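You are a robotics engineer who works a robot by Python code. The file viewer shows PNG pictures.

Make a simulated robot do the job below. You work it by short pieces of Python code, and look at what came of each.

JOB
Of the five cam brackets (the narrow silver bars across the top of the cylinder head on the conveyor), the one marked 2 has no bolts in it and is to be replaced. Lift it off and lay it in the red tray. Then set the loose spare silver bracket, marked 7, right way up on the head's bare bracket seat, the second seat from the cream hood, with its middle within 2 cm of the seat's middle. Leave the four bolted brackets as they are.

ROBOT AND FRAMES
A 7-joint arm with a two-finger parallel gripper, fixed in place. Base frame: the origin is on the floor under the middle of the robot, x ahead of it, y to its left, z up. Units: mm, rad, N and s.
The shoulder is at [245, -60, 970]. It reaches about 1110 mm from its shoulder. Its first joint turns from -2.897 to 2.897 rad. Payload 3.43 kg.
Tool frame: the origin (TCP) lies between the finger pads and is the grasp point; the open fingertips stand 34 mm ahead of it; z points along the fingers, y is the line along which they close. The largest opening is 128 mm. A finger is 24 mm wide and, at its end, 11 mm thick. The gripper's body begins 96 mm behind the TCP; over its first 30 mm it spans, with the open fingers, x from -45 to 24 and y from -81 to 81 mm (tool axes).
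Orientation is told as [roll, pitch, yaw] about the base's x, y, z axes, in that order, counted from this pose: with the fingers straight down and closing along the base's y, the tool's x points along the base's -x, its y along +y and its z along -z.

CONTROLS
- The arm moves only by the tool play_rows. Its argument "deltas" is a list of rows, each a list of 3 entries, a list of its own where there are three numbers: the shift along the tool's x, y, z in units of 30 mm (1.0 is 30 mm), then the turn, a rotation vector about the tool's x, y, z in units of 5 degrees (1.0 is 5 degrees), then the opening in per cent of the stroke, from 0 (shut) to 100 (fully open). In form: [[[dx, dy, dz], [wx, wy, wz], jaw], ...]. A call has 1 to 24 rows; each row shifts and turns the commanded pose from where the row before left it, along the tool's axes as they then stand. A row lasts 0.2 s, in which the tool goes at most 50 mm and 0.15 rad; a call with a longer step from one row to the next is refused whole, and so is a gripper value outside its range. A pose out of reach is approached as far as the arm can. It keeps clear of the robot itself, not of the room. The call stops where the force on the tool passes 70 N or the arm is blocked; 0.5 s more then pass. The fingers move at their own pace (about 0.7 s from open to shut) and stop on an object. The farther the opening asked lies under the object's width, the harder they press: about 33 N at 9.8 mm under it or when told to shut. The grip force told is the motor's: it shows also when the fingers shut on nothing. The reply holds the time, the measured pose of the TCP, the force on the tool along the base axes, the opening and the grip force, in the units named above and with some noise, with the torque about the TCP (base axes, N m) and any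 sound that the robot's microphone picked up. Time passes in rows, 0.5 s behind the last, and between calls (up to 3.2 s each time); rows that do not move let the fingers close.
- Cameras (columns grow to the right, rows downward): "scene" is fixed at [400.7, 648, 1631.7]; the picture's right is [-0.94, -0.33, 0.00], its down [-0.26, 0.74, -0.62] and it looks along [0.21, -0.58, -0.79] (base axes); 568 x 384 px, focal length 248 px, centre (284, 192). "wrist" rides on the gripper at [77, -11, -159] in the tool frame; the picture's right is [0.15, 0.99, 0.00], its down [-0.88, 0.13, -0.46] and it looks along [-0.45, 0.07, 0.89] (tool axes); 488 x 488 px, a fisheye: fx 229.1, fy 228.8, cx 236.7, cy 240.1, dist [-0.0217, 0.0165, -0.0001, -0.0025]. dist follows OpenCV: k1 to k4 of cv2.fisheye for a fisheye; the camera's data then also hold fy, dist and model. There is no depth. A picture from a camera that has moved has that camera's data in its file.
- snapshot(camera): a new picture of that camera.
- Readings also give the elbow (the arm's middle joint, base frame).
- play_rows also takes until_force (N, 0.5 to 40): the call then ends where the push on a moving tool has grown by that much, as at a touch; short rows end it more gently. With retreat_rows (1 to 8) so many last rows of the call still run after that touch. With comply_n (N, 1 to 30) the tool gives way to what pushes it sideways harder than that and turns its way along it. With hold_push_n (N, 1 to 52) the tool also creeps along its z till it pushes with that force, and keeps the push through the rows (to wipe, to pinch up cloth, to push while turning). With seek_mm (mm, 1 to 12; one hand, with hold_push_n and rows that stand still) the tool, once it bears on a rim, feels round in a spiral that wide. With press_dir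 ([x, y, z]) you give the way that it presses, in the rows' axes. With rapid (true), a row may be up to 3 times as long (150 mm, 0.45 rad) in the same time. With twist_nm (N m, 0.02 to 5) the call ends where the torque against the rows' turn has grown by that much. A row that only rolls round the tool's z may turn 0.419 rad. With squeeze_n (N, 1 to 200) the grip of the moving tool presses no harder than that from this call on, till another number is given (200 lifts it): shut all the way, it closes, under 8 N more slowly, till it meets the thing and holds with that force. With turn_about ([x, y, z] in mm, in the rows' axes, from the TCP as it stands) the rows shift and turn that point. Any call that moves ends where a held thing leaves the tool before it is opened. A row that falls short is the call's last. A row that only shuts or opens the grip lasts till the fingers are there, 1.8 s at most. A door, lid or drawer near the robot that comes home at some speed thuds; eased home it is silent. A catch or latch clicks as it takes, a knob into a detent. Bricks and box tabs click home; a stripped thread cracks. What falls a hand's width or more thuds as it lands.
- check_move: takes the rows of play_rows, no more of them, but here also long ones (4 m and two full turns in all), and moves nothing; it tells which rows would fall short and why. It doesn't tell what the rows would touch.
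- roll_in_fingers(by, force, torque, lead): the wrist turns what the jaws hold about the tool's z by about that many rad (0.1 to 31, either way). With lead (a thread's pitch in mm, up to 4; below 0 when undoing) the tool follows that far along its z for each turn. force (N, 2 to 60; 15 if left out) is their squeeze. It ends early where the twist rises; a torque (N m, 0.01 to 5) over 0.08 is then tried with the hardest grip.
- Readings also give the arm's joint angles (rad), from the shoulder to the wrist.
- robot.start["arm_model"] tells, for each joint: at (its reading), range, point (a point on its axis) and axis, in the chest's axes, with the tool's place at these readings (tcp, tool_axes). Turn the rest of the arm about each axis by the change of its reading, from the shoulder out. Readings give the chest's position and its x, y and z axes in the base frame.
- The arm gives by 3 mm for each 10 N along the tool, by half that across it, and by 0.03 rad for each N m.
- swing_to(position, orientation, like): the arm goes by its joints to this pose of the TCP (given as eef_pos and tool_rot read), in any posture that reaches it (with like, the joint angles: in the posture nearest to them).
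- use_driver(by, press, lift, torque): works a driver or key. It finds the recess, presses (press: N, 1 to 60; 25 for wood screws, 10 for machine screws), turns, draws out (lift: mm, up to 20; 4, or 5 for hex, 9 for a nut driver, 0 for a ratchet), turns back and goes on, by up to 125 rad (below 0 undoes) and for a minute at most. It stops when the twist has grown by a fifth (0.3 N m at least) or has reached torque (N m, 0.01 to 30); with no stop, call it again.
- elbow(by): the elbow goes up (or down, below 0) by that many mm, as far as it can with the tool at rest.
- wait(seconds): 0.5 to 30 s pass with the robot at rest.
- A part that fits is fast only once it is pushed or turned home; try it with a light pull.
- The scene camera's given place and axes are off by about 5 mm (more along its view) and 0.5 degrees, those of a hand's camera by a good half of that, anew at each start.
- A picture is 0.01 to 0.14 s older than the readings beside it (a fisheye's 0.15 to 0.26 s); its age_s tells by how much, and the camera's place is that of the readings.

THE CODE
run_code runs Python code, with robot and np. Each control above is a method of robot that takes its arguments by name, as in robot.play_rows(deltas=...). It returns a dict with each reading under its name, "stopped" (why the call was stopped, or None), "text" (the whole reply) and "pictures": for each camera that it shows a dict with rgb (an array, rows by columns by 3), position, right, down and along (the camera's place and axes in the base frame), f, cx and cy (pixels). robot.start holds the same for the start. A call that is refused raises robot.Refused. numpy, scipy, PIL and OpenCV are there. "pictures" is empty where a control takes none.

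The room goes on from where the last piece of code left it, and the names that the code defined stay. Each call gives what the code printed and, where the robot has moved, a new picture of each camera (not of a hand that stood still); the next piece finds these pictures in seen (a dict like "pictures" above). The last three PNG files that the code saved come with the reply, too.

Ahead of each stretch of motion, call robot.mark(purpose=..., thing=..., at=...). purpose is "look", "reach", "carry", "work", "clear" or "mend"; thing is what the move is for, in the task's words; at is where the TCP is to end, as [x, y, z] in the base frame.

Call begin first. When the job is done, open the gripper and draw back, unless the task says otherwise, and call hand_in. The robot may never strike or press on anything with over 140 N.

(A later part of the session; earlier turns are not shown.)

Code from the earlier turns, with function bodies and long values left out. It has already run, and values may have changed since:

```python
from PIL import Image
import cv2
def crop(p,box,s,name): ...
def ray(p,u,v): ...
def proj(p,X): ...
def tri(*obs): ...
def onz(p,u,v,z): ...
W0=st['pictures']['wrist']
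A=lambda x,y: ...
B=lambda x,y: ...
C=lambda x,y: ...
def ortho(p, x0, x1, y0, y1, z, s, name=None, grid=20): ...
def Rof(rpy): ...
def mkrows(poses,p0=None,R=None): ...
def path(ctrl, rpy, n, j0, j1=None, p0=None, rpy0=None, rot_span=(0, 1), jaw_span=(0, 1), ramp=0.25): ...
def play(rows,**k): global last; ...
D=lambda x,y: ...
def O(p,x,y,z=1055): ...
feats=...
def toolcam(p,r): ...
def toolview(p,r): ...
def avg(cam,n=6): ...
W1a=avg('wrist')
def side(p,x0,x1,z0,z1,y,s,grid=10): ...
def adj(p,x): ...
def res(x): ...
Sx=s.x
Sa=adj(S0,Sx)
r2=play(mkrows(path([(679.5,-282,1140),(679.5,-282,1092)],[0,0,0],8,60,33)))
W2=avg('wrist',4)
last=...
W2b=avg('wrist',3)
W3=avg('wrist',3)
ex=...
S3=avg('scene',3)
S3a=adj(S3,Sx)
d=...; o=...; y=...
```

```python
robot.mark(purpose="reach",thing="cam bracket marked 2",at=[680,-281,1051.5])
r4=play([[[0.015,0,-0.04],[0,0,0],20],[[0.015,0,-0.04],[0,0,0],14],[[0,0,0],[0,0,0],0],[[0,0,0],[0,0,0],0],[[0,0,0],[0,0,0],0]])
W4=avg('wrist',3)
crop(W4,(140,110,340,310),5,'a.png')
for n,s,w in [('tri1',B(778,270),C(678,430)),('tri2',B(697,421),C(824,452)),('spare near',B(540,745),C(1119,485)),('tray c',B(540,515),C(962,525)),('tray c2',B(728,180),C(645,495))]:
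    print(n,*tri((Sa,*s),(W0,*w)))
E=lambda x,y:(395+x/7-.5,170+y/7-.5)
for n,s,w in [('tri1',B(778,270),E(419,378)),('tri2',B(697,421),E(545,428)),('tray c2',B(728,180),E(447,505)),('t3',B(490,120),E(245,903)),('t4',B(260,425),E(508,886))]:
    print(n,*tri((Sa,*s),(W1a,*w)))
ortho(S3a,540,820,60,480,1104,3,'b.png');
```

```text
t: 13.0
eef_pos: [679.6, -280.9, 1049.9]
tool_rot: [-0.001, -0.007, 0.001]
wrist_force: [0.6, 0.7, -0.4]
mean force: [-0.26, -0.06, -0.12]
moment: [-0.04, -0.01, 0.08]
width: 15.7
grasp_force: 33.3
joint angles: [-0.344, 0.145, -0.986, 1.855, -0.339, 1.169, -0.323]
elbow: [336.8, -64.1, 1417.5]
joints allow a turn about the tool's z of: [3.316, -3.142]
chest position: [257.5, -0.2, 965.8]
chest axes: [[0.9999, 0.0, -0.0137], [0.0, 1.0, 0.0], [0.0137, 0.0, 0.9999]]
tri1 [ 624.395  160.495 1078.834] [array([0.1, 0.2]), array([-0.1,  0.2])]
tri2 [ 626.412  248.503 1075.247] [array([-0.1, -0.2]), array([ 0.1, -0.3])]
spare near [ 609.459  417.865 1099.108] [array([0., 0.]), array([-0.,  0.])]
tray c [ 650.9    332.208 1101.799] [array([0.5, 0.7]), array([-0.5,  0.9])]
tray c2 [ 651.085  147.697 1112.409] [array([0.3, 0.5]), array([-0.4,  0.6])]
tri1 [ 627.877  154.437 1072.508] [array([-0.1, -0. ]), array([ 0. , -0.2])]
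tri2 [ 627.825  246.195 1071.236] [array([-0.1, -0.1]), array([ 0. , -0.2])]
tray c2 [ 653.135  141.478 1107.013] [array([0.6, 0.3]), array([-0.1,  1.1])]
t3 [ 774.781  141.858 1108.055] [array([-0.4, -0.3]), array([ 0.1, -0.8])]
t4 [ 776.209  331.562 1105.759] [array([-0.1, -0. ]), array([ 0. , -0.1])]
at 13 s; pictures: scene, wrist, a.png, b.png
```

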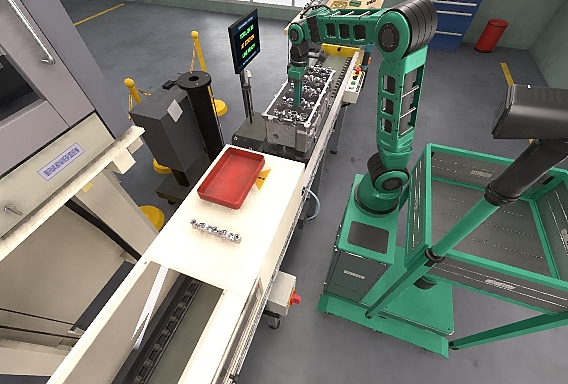

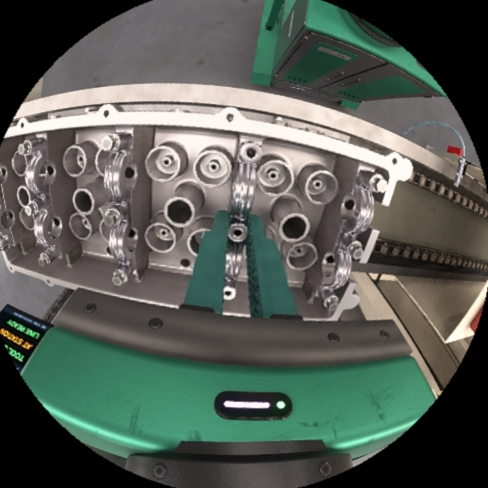

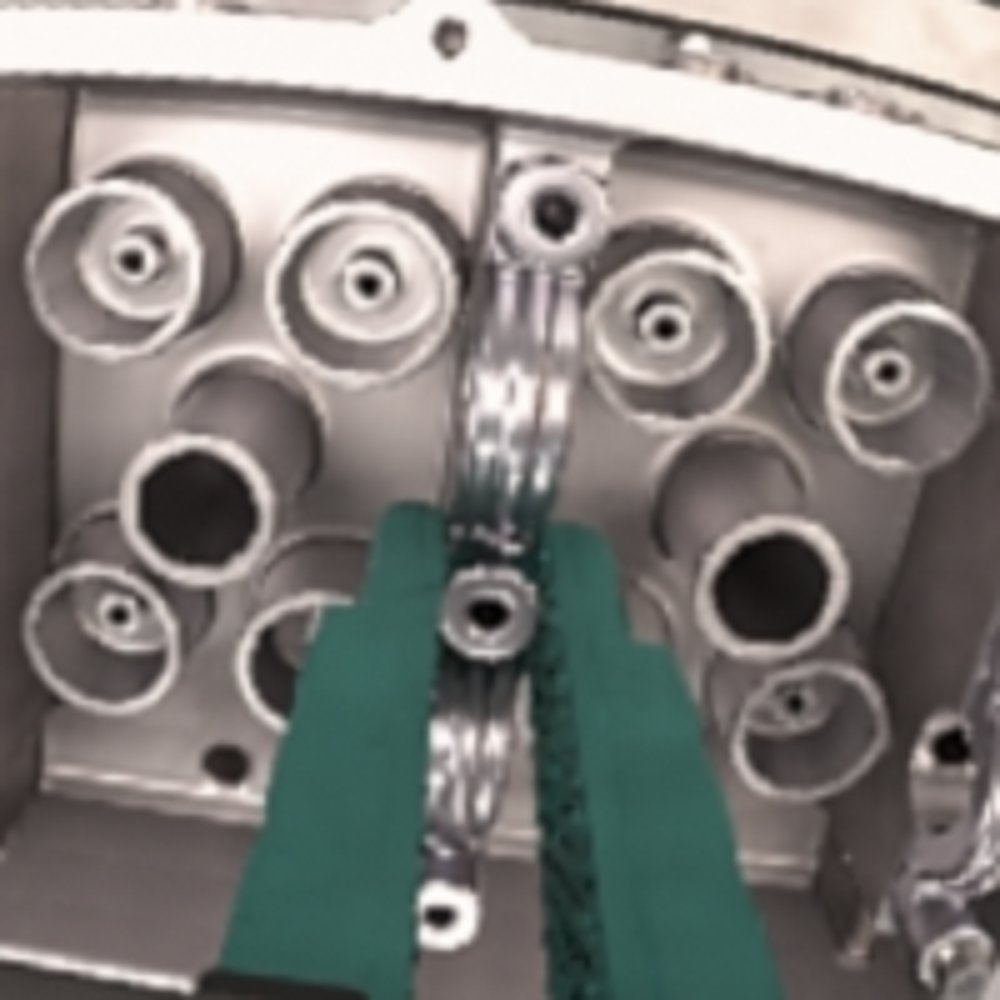

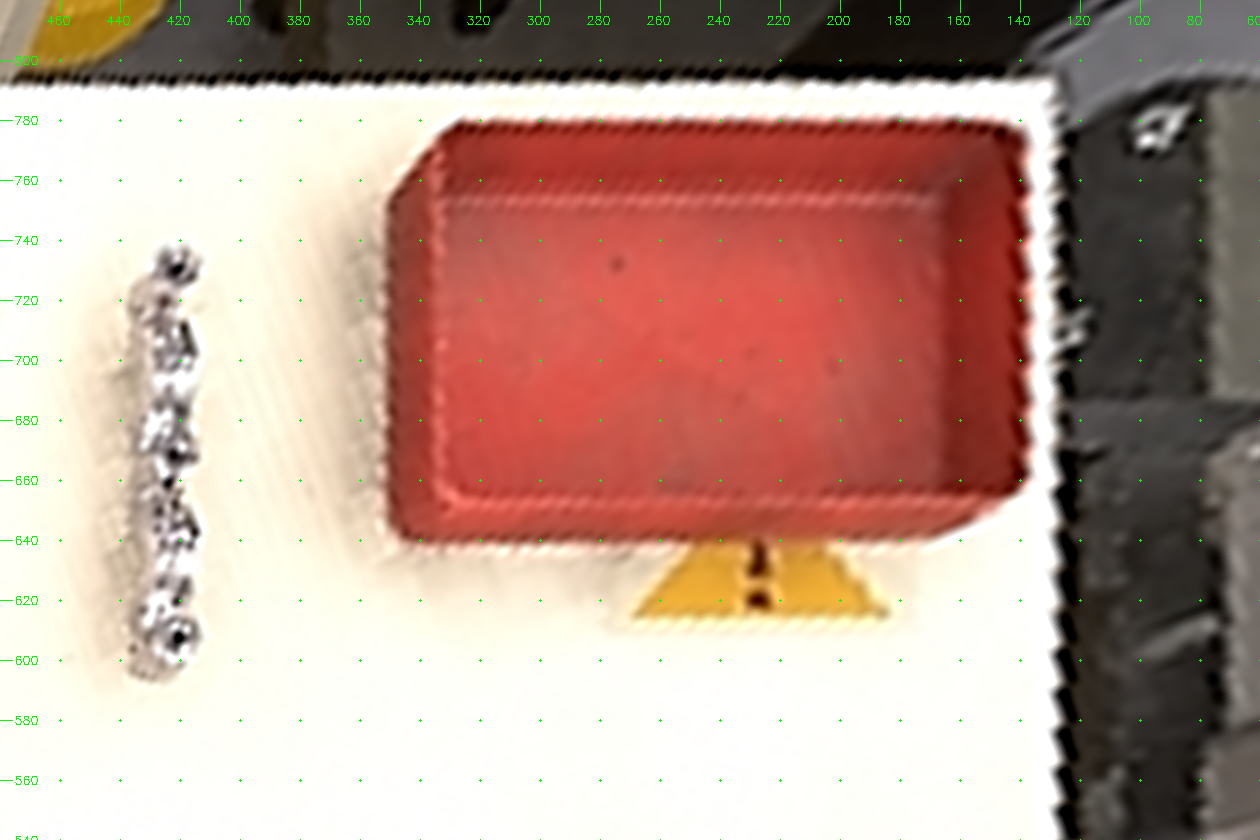

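```python
robot.mark(purpose="carry",thing="cam bracket marked 2",at=[714,236,1106])
r5=play(mkrows(path([(679.6,-280.9,1085)],last['tool_rot'],5,0,ramp=0.2)),until_force=20)
W5=avg('wrist',3)
crop(W5,(140,110,340,310),5,'a.png')
```

```text
t: 14.9
eef_pos: [679.1, -281.0, 1085.2]
tool_rot: [-0.001, -0.005, 0.001]
wrist_force: [-0.6, 0.2, -1.2]
moment: [0.02, 0.01, 0.01]
width: 15.7
grasp_force: 32.8
joint angles: [-0.34, 0.117, -0.972, 1.787, -0.347, 1.257, -0.297]
elbow: [327.8, -67.6, 1419.5]
joints allow a turn about the tool's z of: [3.316, -3.142]
chest position: [257.6, -0.2, 965.8]
chest axes: [[0.9999, 0.0, -0.0138], [0.0, 1.0, 0.0], [0.0138, 0.0, 0.9999]]
at 15 s; pictures: scene, wrist, a.png
```

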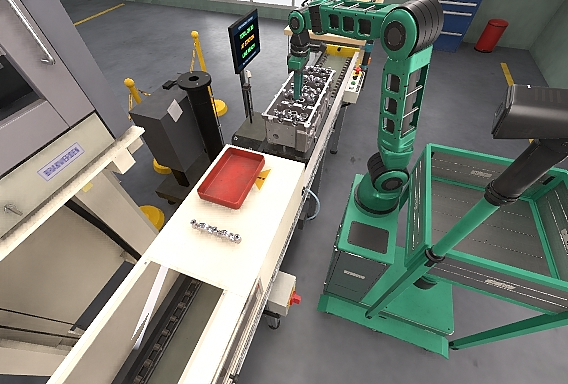

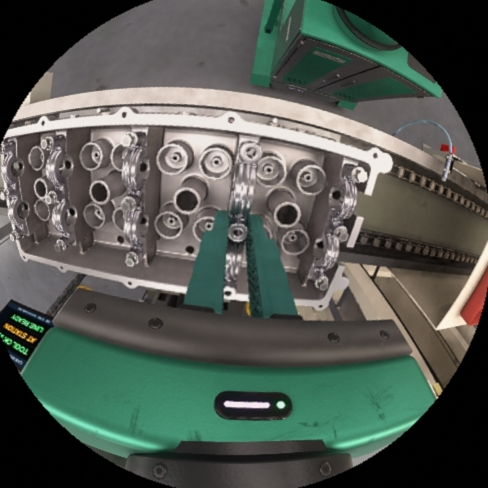

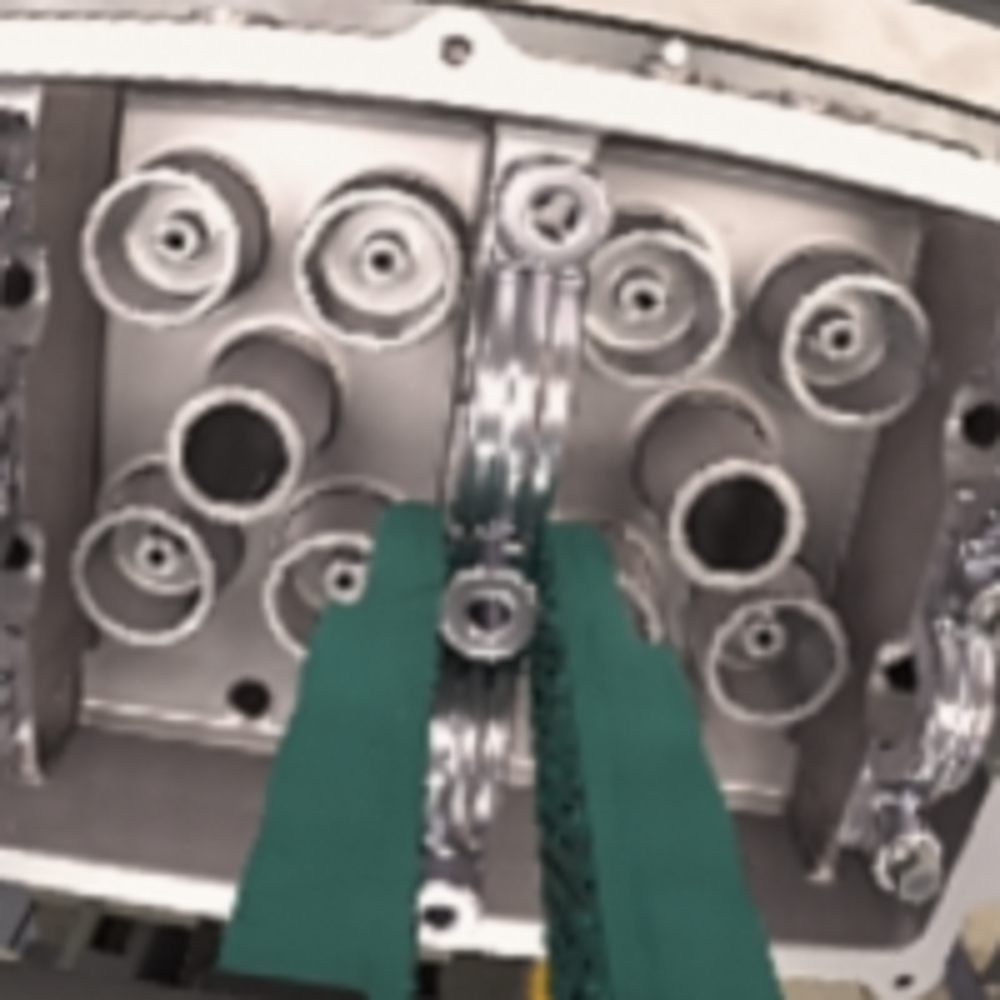

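```python
P=path([(679,-270,1230),(714,200,1250),(714,236,1160)],[0,0,np.pi/2],22,0,rot_span=(0.05,0.97))
rows=mkrows(P);print(np.array([p[0] for p in P]).round());print(max(np.linalg.norm(r[0])*30 for r in rows),max(np.radians(np.linalg.norm(r[1])*5) for r in rows))
c=robot.check_move(deltas=rows);print(c['text'])
if 'every row is in reach' in c['text']:
    robot.mark(purpose="carry",thing="cam bracket marked 2",at=[714,236,1106])
    r6=play(rows)
    r6=last=robot.wait(seconds=0.5);print(last['eef_pos'],last['tool_rot'])
    W6=avg('wrist',3);S6=adj(avg('scene',3),Sx)
    crop(W6,(100,90,380,330),4,'a.png')
    ortho(W6,540,820,60,480,1104,3,'b.png')
```

```text
[[ 679. -281. 1088.]
 [ 679. -279. 1098.]
 [ 680. -273. 1113.]
 [ 680. -260. 1131.]
 [ 682. -238. 1149.]
 [ 684. -208. 1167.]
 [ 686. -176. 1181.]
 [ 689. -142. 1191.]
 [ 691. -108. 1199.]
 [ 694.  -74. 1205.]
 [ 696.  -39. 1210.]
 [ 698.   -4. 1213.]
 [ 701.   31. 1214.]
 [ 703.   66. 1214.]
 [ 706.  101. 1212.]
 [ 708.  136. 1208.]
 [ 710.  170. 1200.]
 [ 712.  197. 1191.]
 [ 713.  217. 1181.]
 [ 714.  229. 1171.]
 [ 714.  235. 1163.]
 [ 714.  236. 1160.]]
35.13399289861601 0.10313217044531225
every row is in reach
t: 20.2
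eef_pos: [715.8, 238.4, 1157.9]
tool_rot: [0.001, 0.006, 1.564]
wrist_force: [0.0, -0.4, -0.7]
moment: [-0.02, 0.0, -0.01]
width: 15.7
grasp_force: 33.0
joint angles: [-0.661, 0.215, -0.136, 1.431, -0.213, 1.489, -0.826]
elbow: [356.0, 19.1, 1410.1]
joints allow a turn about the tool's z of: [5.236, -3.316]
chest position: [257.5, -0.2, 965.8]
chest axes: [[0.9999, 0.0, -0.0137], [0.0, 1.0, 0.0], [0.0137, 0.0, 0.9999]]
[715.9, 238.4, 1158.0] [0.001, 0.006, 1.564]
at 21 s; pictures: scene, wrist, a.png, b.png
```

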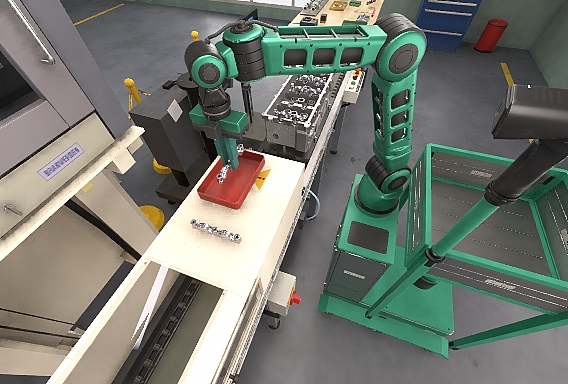

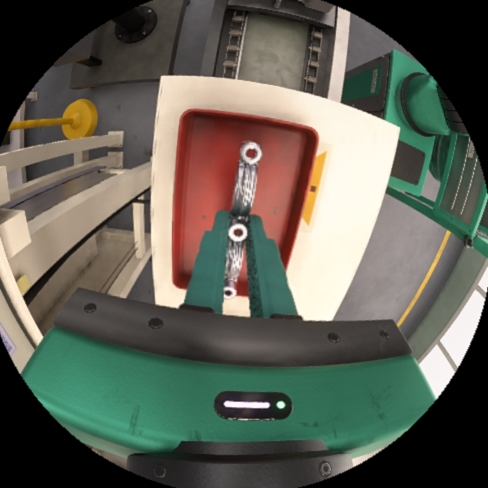

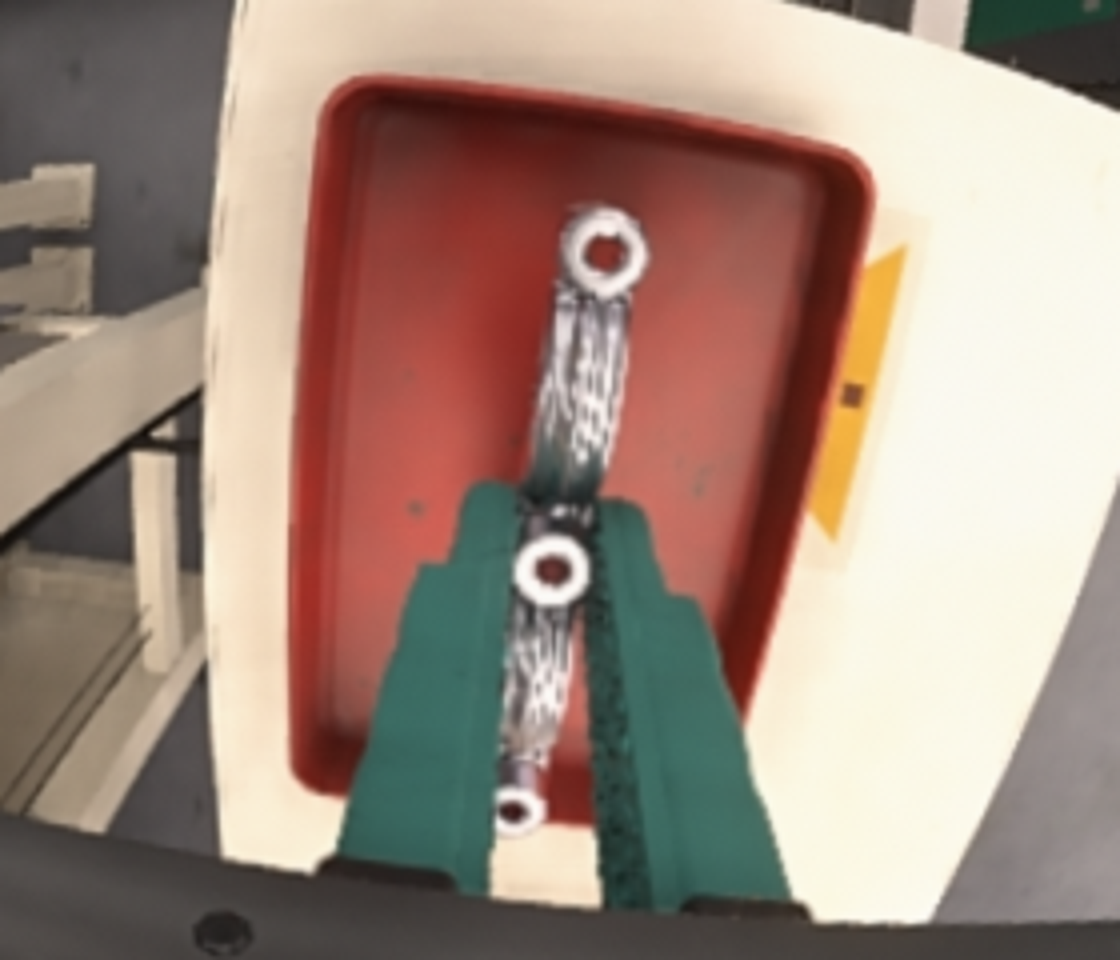

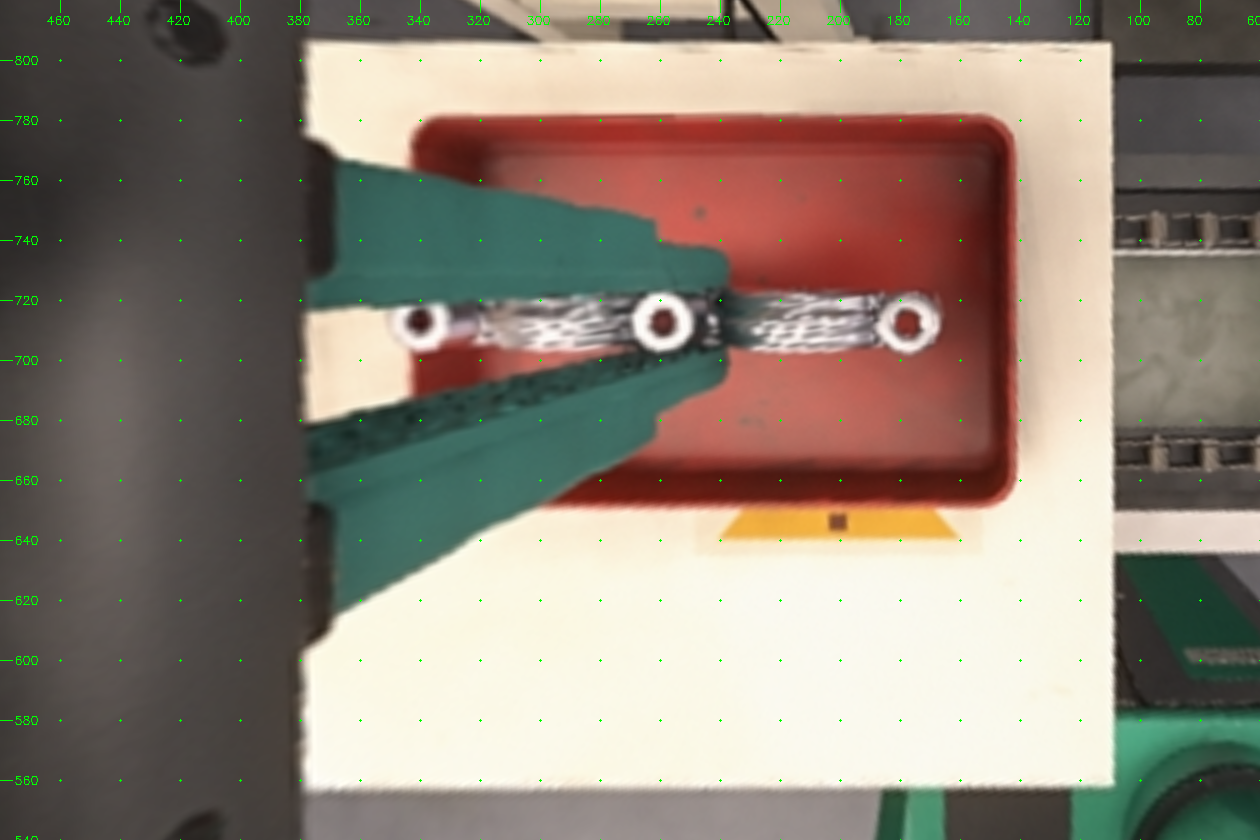

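```python
print(tri((Sa,*B(778,270)),O(W6,640.5,160,1104),(W0,*C(678,430))),tri((Sa,*B(697,421)),O(W6,640.5,241,1104),(W0,*C(824,452))),tri(O(S3a,732,274,1104),O(W6,749,246.7,1104)))
robot.mark(purpose="carry",thing="cam bracket marked 2",at=[716,240,1105])
r7=play(mkrows(path([(716,240,1094)],[0,-0.002,1.568],13,0,ramp=0,rot_span=(0,0.6))),until_force=4)
W7=avg('wrist',3);crop(W7,(140,110,340,310),5,'a.png')
```

```text
(array([ 627.11 ,  158.973, 1074.966]), [array([-0.4,  0.5]), array([ 1.4, -0.4]), array([-0.3,  0.2])]) (array([ 627.244,  249.606, 1075.292]), [array([-0.5, -0. ]), array([ 1.6, -1.4]), array([0.6, 0.1])]) (array([ 749.98 ,  256.255, 1077.71 ]), [array([-0.6, -0. ]), array([ 1.5, -0.6])])
t: 23.8
eef_pos: [716.8, 238.4, 1103.5]
tool_rot: [-0.002, -0.001, 1.573]
wrist_force: [-0.7, -0.2, -0.7]
moment: [-0.02, 0.03, -0.03]
width: 15.7
grasp_force: 32.9
joint angles: [-0.724, 0.22, -0.208, 1.56, -0.175, 1.349, -0.88]
elbow: [352.4, 26.3, 1406.6]
joints allow a turn about the tool's z of: [4.887, -2.967]
chest position: [257.5, -0.1, 965.9]
chest axes: [[0.9999, 0.0, -0.0137], [0.0, 1.0, -0.0001], [0.0137, 0.0001, 0.9999]]
stopped in row 13: the force on the tool changed by as much as was asked; the commanded pose now lies on the row's line, as far along as the tool got
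at 24 s; pictures: scene, wrist, a.png
```

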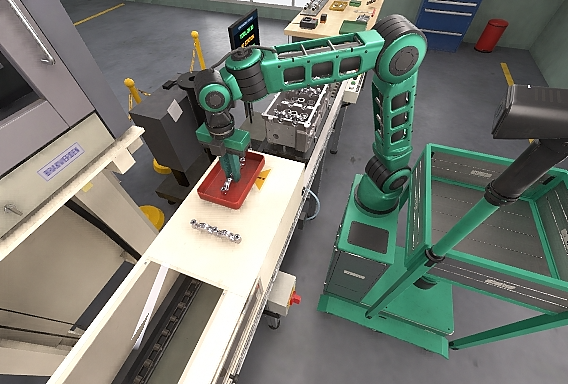

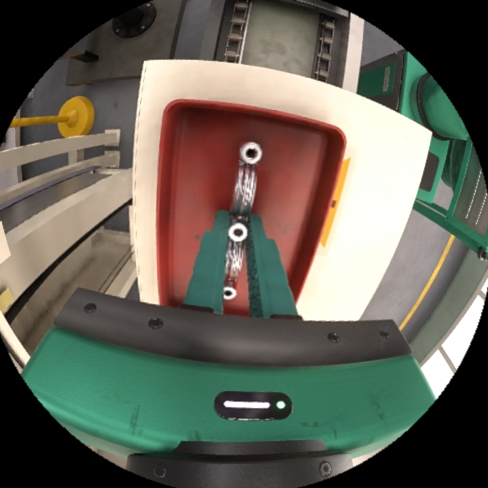

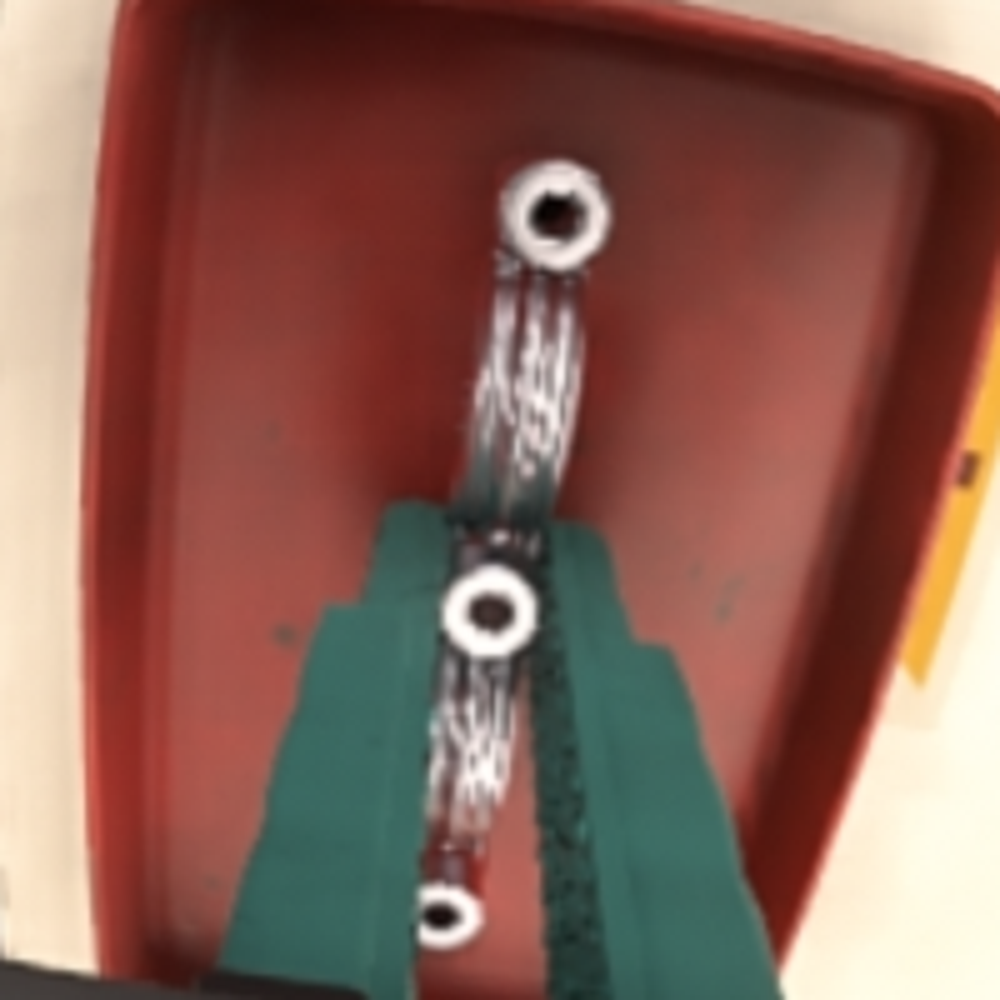

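```python
print([onz(S3a,*proj(S3a,[x,y,1104]),1098) for x,y in((607.5,420.5),(669,421),(730.5,421))])
robot.mark(purpose="clear",thing="cam bracket marked 2",at=[716.8,238.4,1140])
p0=np.array(last['eef_pos']);Rn=Rof(last['tool_rot'])
P=[(p0,Rn,30)]+[(p0+[0,0,h],Rn,30) for h in(4,14,28,42)]
r8=play(mkrows(P))
robot.mark(purpose="reach",thing="spare bracket marked 7",at=[672,418,1101])
P=path([(716,245,1185),(672,405,1195),(672,418,1150)],[0,0,0],16,30,33,ramp=0.2)
rows=mkrows(P);print(max(np.linalg.norm(r[0])*30 for r in rows),max(np.radians(np.linalg.norm(r[1])*5) for r in rows))
if r8['stopped'] is None and r8['width']>30:
    r9=play(rows)
    r9=last=robot.wait(seconds=0.5);print(last['eef_pos'],last['tool_rot'])
    W9=avg('wrist',3);S9=adj(avg('scene',3),Sx)
    crop(W9,(40,110,340,330),4,'a.png')
    ortho(W9,580,800,300,520,1098,4.5,'b.png',grid=10)
```

```text
[array([ 609.779,  417.983, 1098.   ]), array([ 671.961,  418.491, 1098.   ]), array([ 734.142,  418.492, 1098.   ])]
t: 25.5
eef_pos: [715.7, 238.9, 1146.3]
tool_rot: [0.0, -0.001, 1.573]
wrist_force: [-0.6, 0.4, 0.1]
moment: [-0.02, -0.02, 0.01]
width: 38.3
grasp_force: 0.1
joint angles: [-0.667, 0.215, -0.148, 1.463, -0.223, 1.452, -0.827]
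elbow: [356.3, 21.1, 1404.0]
joints allow a turn about the tool's z of: [5.061, -3.142]
chest position: [257.4, -0.2, 965.9]
chest axes: [[0.9999, 0.0, -0.0136], [0.0, 1.0, 0.0], [0.0136, 0.0, 0.9999]]
16.002683337490623 0.12276648998090339
t: 29.2
eef_pos: [673.0, 418.2, 1149.4]
tool_rot: [0.003, 0.002, 0.004]
wrist_force: [0.8, -0.7, 0.3]
moment: [0.01, -0.04, 0.03]
width: 41.6
grasp_force: 0.1
joint angles: [-0.955, 0.459, -0.028, 1.096, 0.597, 1.58, 0.33]
elbow: [382.9, 135.1, 1360.3]
joints allow a turn about the tool's z of: [3.491, -5.236]
chest position: [257.5, -0.2, 965.9]
chest axes: [[0.9999, 0.0, -0.0137], [0.0, 1.0, 0.0], [0.0137, 0.0, 0.9999]]
[673.4, 418.1, 1149.3] [0.003, 0.002, 0.004]
at 30 s; pictures: scene, wrist, a.png, b.png
```

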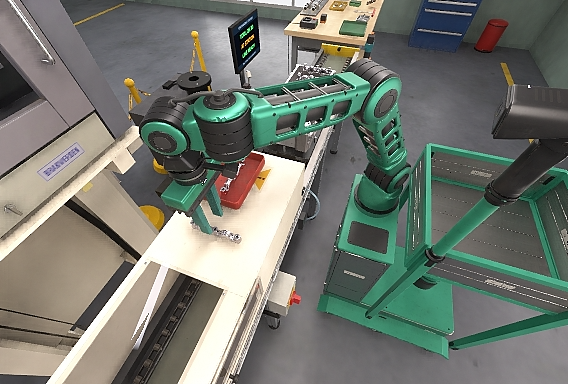

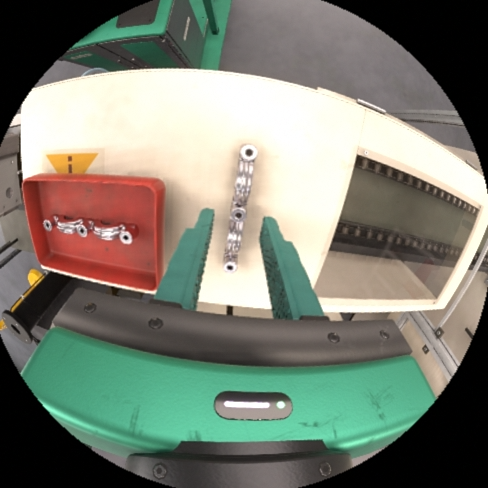

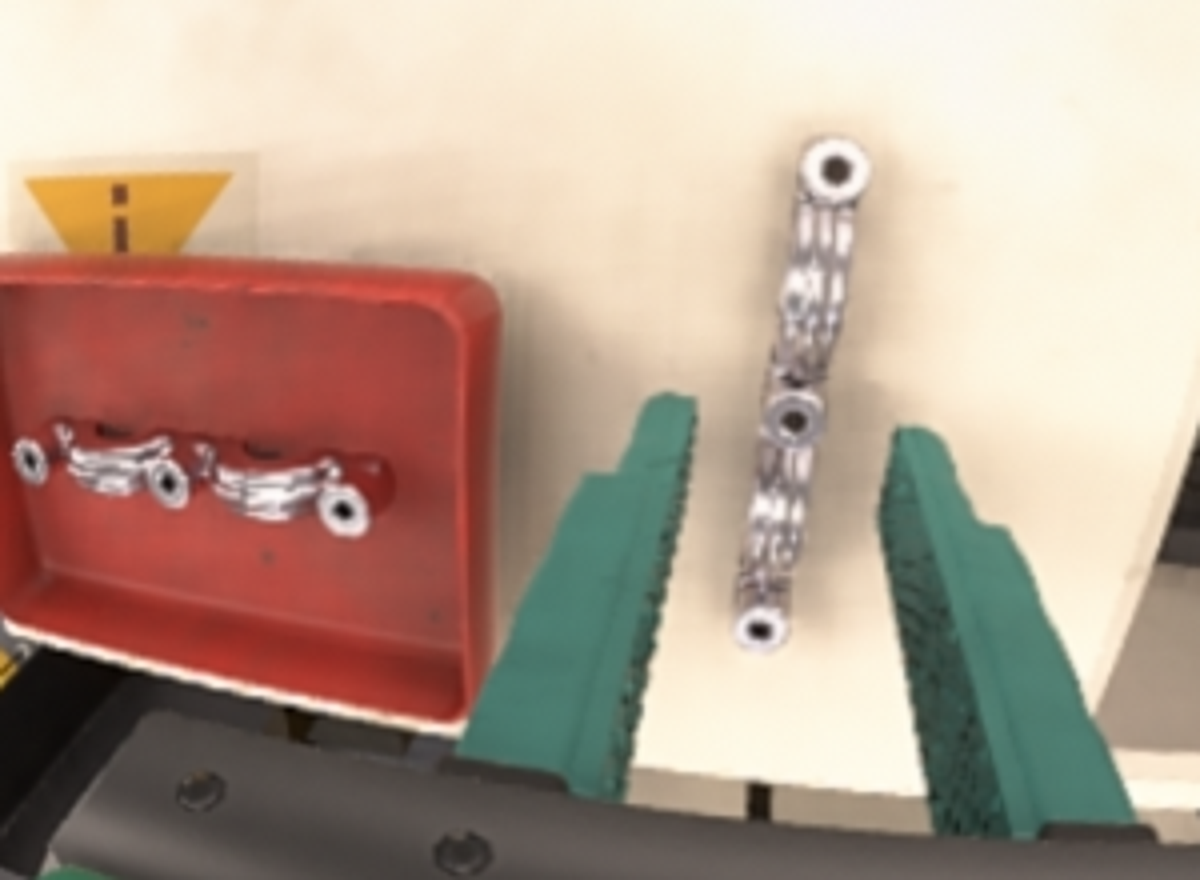

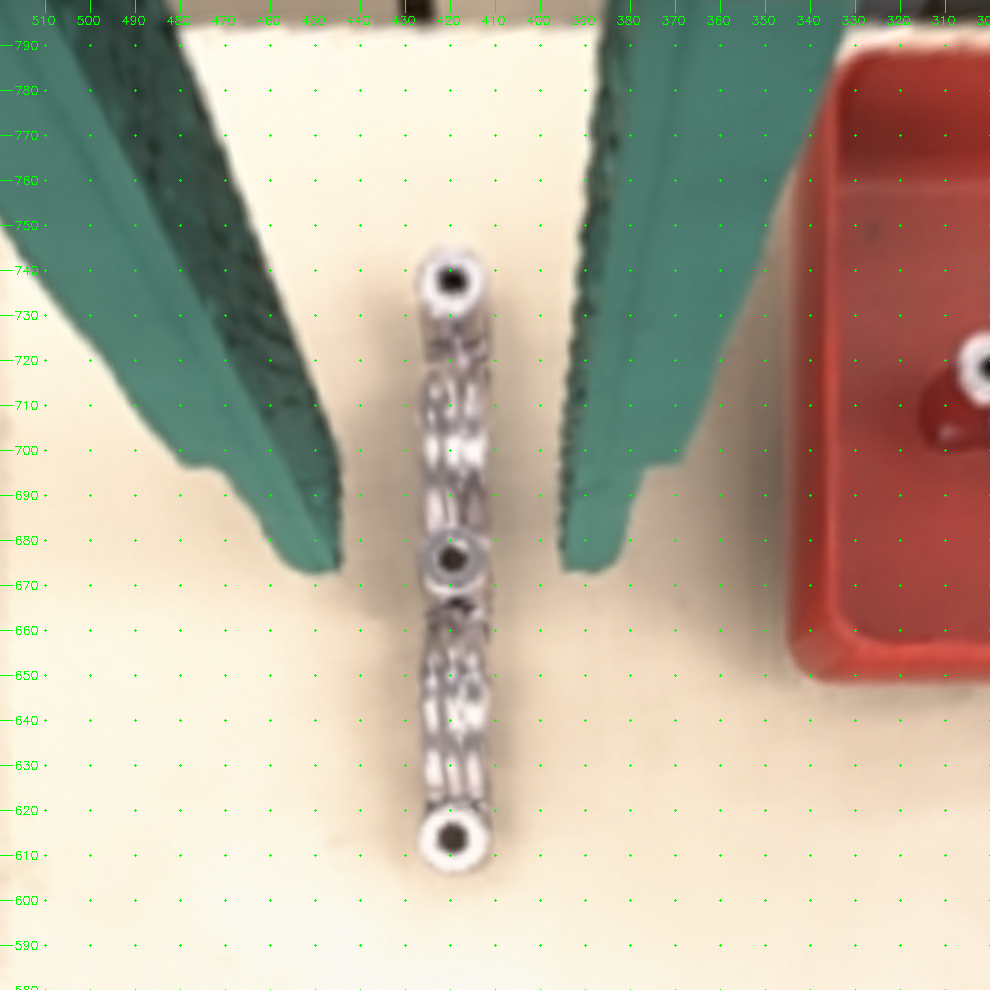

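```python
robot.mark(purpose="reach",thing="spare bracket marked 7",at=[676.5,419,1102])
r10=play(mkrows(path([(676.5,419,1128),(676.5,419,1102.5)],[0.001,-0.001,0.002],6,33,28)))
W10=avg('wrist',3)
ortho(W10,580,800,300,520,1098,4.5,'b.png',grid=10);
```

```text
t: 31.6
eef_pos: [675.6, 419.0, 1101.7]
tool_rot: [0.001, -0.007, -0.001]
wrist_force: [-0.4, 0.0, 0.6]
moment: [0.03, -0.03, 0.02]
width: 35.6
grasp_force: 0.0
joint angles: [-0.852, 0.454, 0.148, 1.216, 0.644, 1.435, 0.344]
elbow: [397.0, 123.0, 1362.3]
joints allow a turn about the tool's z of: [3.491, -5.236]
chest position: [257.5, -0.2, 965.8]
chest axes: [[0.9999, 0.0, -0.0137], [0.0, 1.0, 0.0], [0.0137, 0.0, 0.9999]]
at 32 s; pictures: scene, wrist, b.png
```

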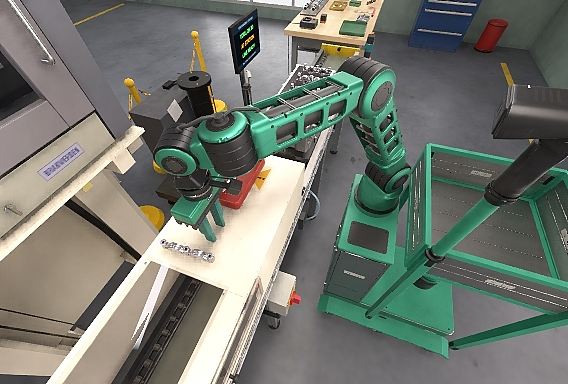

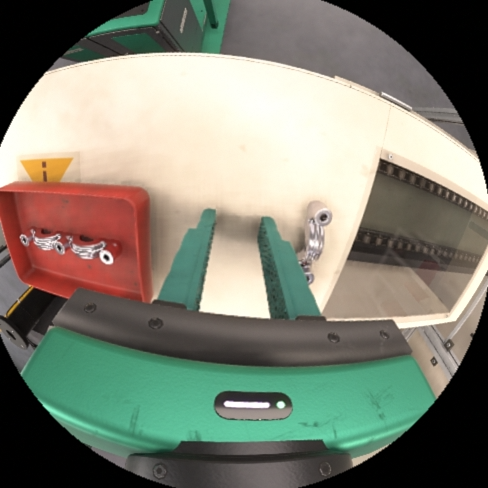

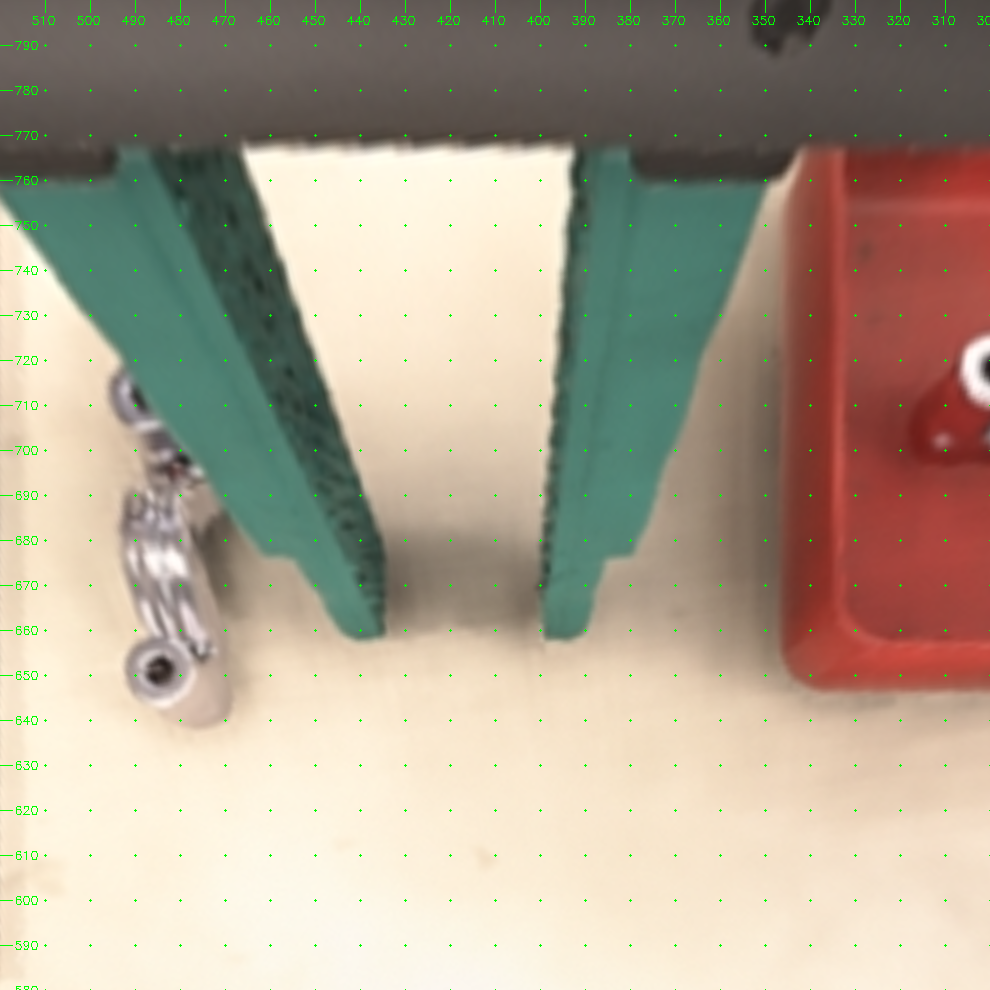

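```python
Sb=adj(avg('scene',3),Sx)
last=robot.wait(seconds=1.0);print(last['text'])
S10=adj(avg('scene',4),Sx);W10b=avg('wrist',3)
Image.fromarray(np.hstack([ortho(p,620,820,430,550,1098,4,grid=10) for p in(Sb,S10,W10b)])).save('a.png')
crop(S10,(130,200,250,300),9,'b.png')
```

```text
t: 32.6
eef_pos: [675.6, 419.0, 1101.7]
tool_rot: [0.001, -0.007, -0.001]
wrist_force: [0.2, -0.2, -0.2]
mean force: [0.05, 0.0, -0.11]
moment: [-0.01, 0.02, -0.03]
width: 35.6
grasp_force: 0.1
joint angles: [-0.853, 0.456, 0.148, 1.216, 0.644, 1.435, 0.344]
elbow: [396.4, 119.8, 1362.2]
chest position: [257.5, -0.2, 965.9]
chest axes: [[0.9999, 0.0, -0.0137], [0.0, 1.0, 0.0], [0.0137, 0.0, 0.9999]]
at 33 s; pictures: scene, wrist, a.png, b.png
```

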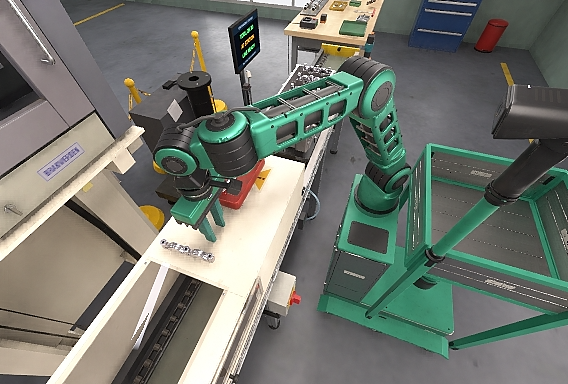

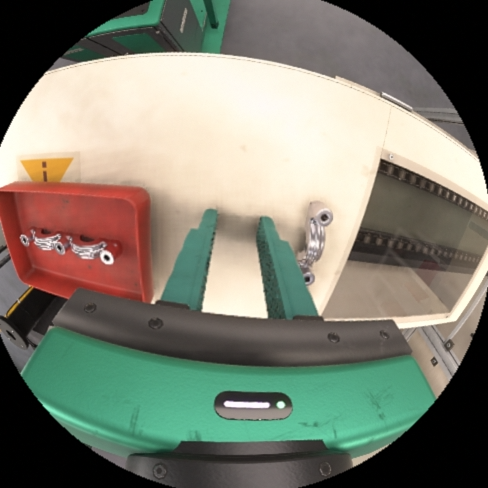

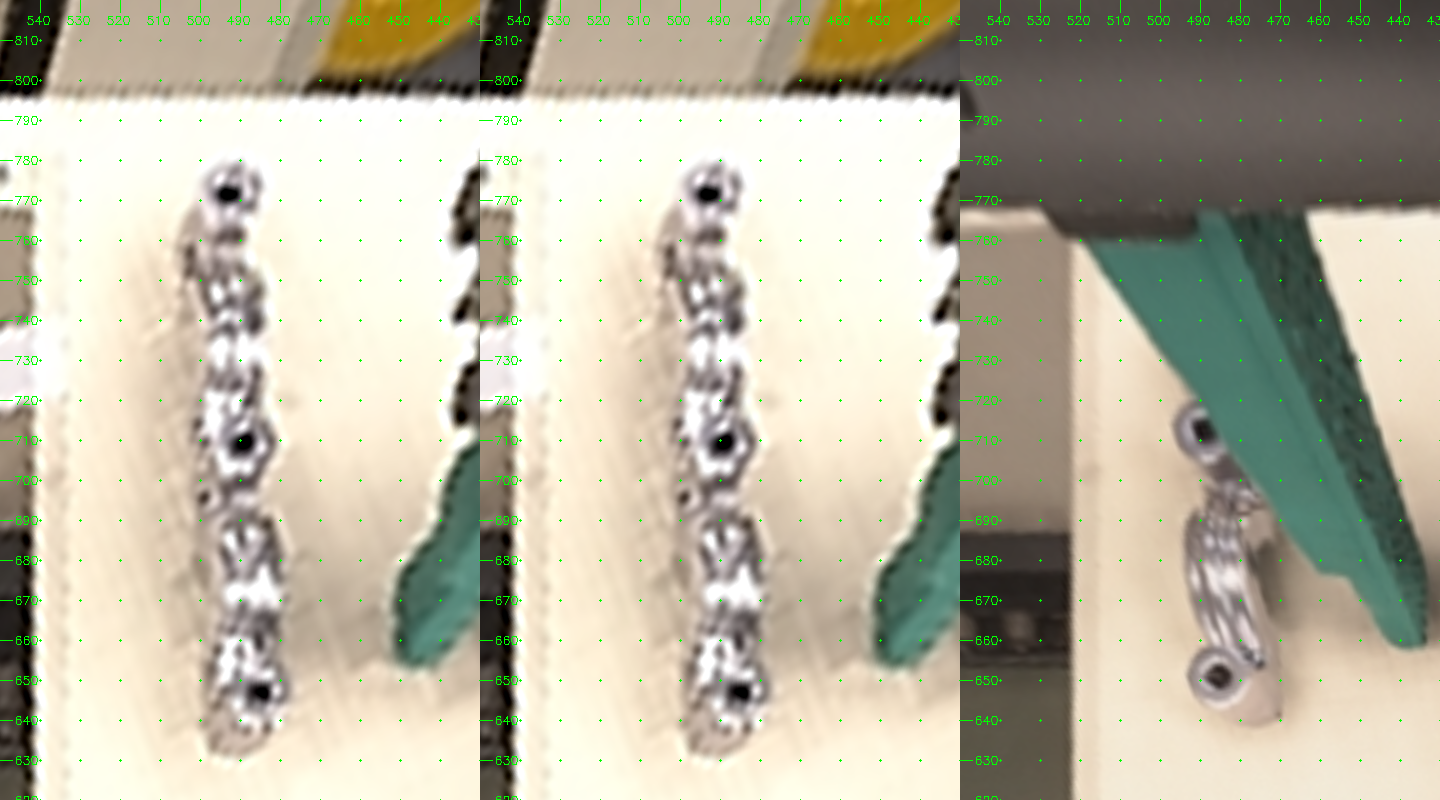

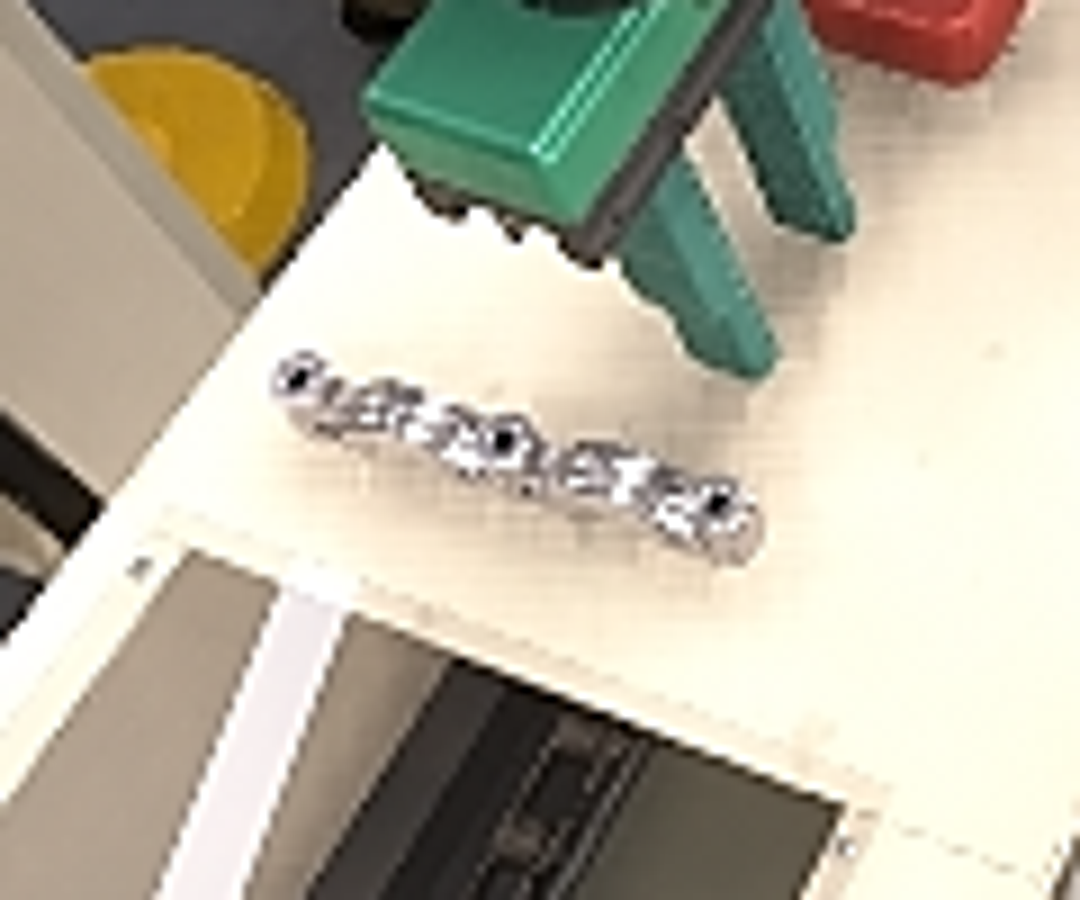

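```python
o,d=ray(Sa,137,128)
im=np.array(Image.fromarray(W6['rgb']).resize((976,976),Image.BICUBIC))
for z in range(800,1400,50):
    X=o+d*(z-o[2])/d[2];u=proj(W6,X)*2;cv2.circle(im,(int(u[0]),int(u[1])),3,(255,0,0),-1);cv2.putText(im,str(z),(int(u[0])+4,int(u[1])),0,.4,(0,0,255));print(X.round())
Image.fromarray(im).save('a.png')
P=path([(676,419,1165),(713,489,1175),(713,489.3,1140)],[0,0,0.065],10,28,34,ramp=0.2)
print(np.array([p[0] for p in P]).round());print(robot.check_move(deltas=mkrows(P))['text'])
```

```text
[1532. -110.  800.]
[1465.  -65.  850.]
[1398.  -20.  900.]
[1331.   25.  950.]
[1264.   70. 1000.]
[1196.  115. 1050.]
[1129.  160. 1100.]
[1062.  204. 1150.]
[ 995.  249. 1200.]
[ 928.  294. 1250.]
[ 861.  339. 1300.]
[ 794.  384. 1350.]
[[ 676.  419. 1106.]
 [ 677.  421. 1117.]
 [ 679.  425. 1132.]
 [ 684.  434. 1144.]
 [ 690.  445. 1153.]
 [ 696.  458. 1159.]
 [ 704.  471. 1160.]
 [ 710.  484. 1154.]
 [ 713.  489. 1144.]
 [ 713.  489. 1140.]]
every row is in reach
at 33 s; pictures: scene, wrist, a.png
```

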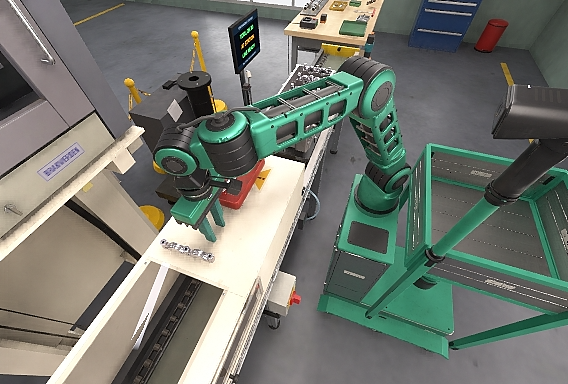

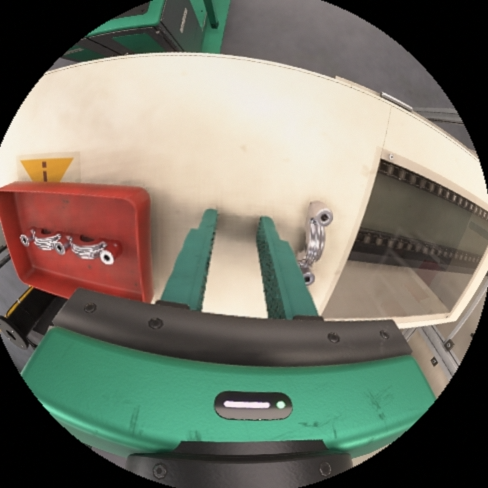

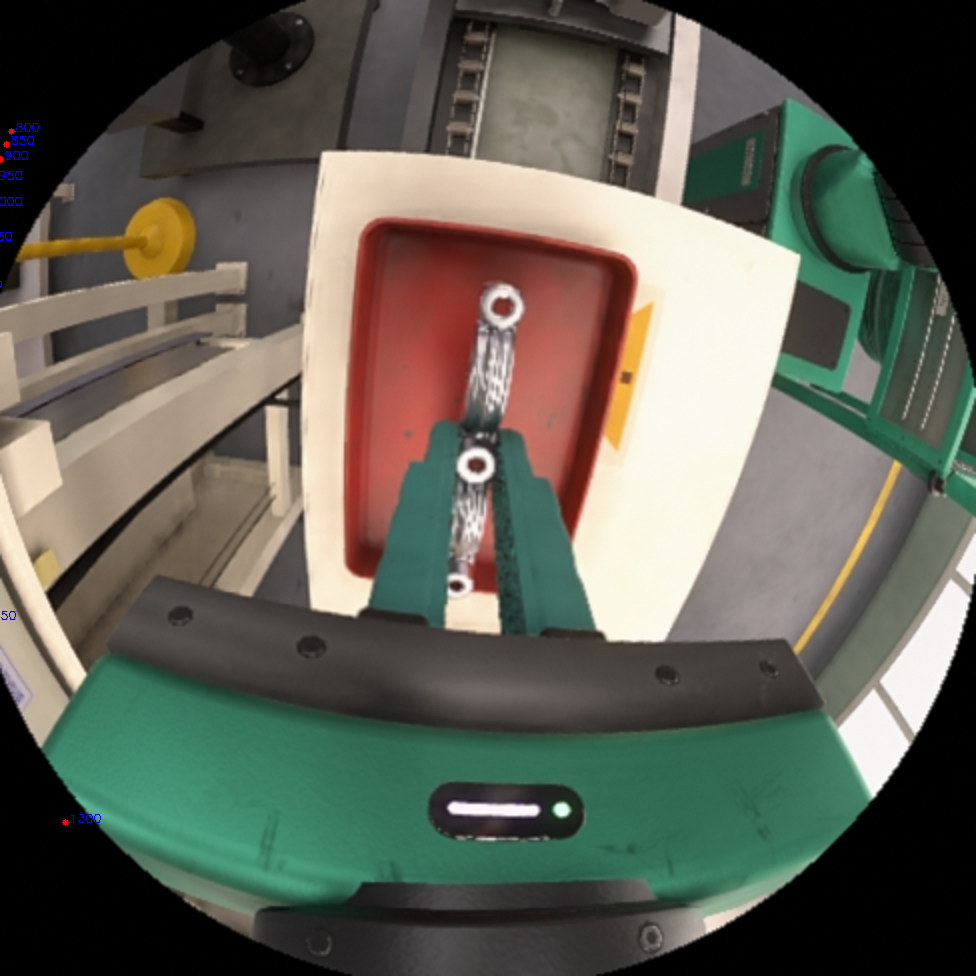

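```python
robot.mark(purpose="mend",thing="spare bracket marked 7",at=[713,489,1102])
r11=play(mkrows(P))
W11=avg('wrist',3)
ortho(W11,620,820,400,580,1098,5,'b.png',grid=10);
```

```text
t: 35.5
eef_pos: [713.5, 488.8, 1141.4]
tool_rot: [-0.002, -0.001, 0.063]
wrist_force: [-0.2, -0.2, 0.2]
moment: [0.03, 0.01, 0.0]
width: 42.6
grasp_force: 0.1
joint angles: [-0.99, 0.709, -0.141, 0.693, 0.443, 1.754, 0.384]
elbow: [429.7, 211.9, 1287.7]
joints allow a turn about the tool's z of: [2.967, -4.712]
chest position: [257.5, -0.2, 965.9]
chest axes: [[0.9999, 0.0, -0.0137], [0.0, 1.0, 0.0], [0.0137, 0.0, 0.9999]]
at 35 s; pictures: scene, wrist, b.png
```

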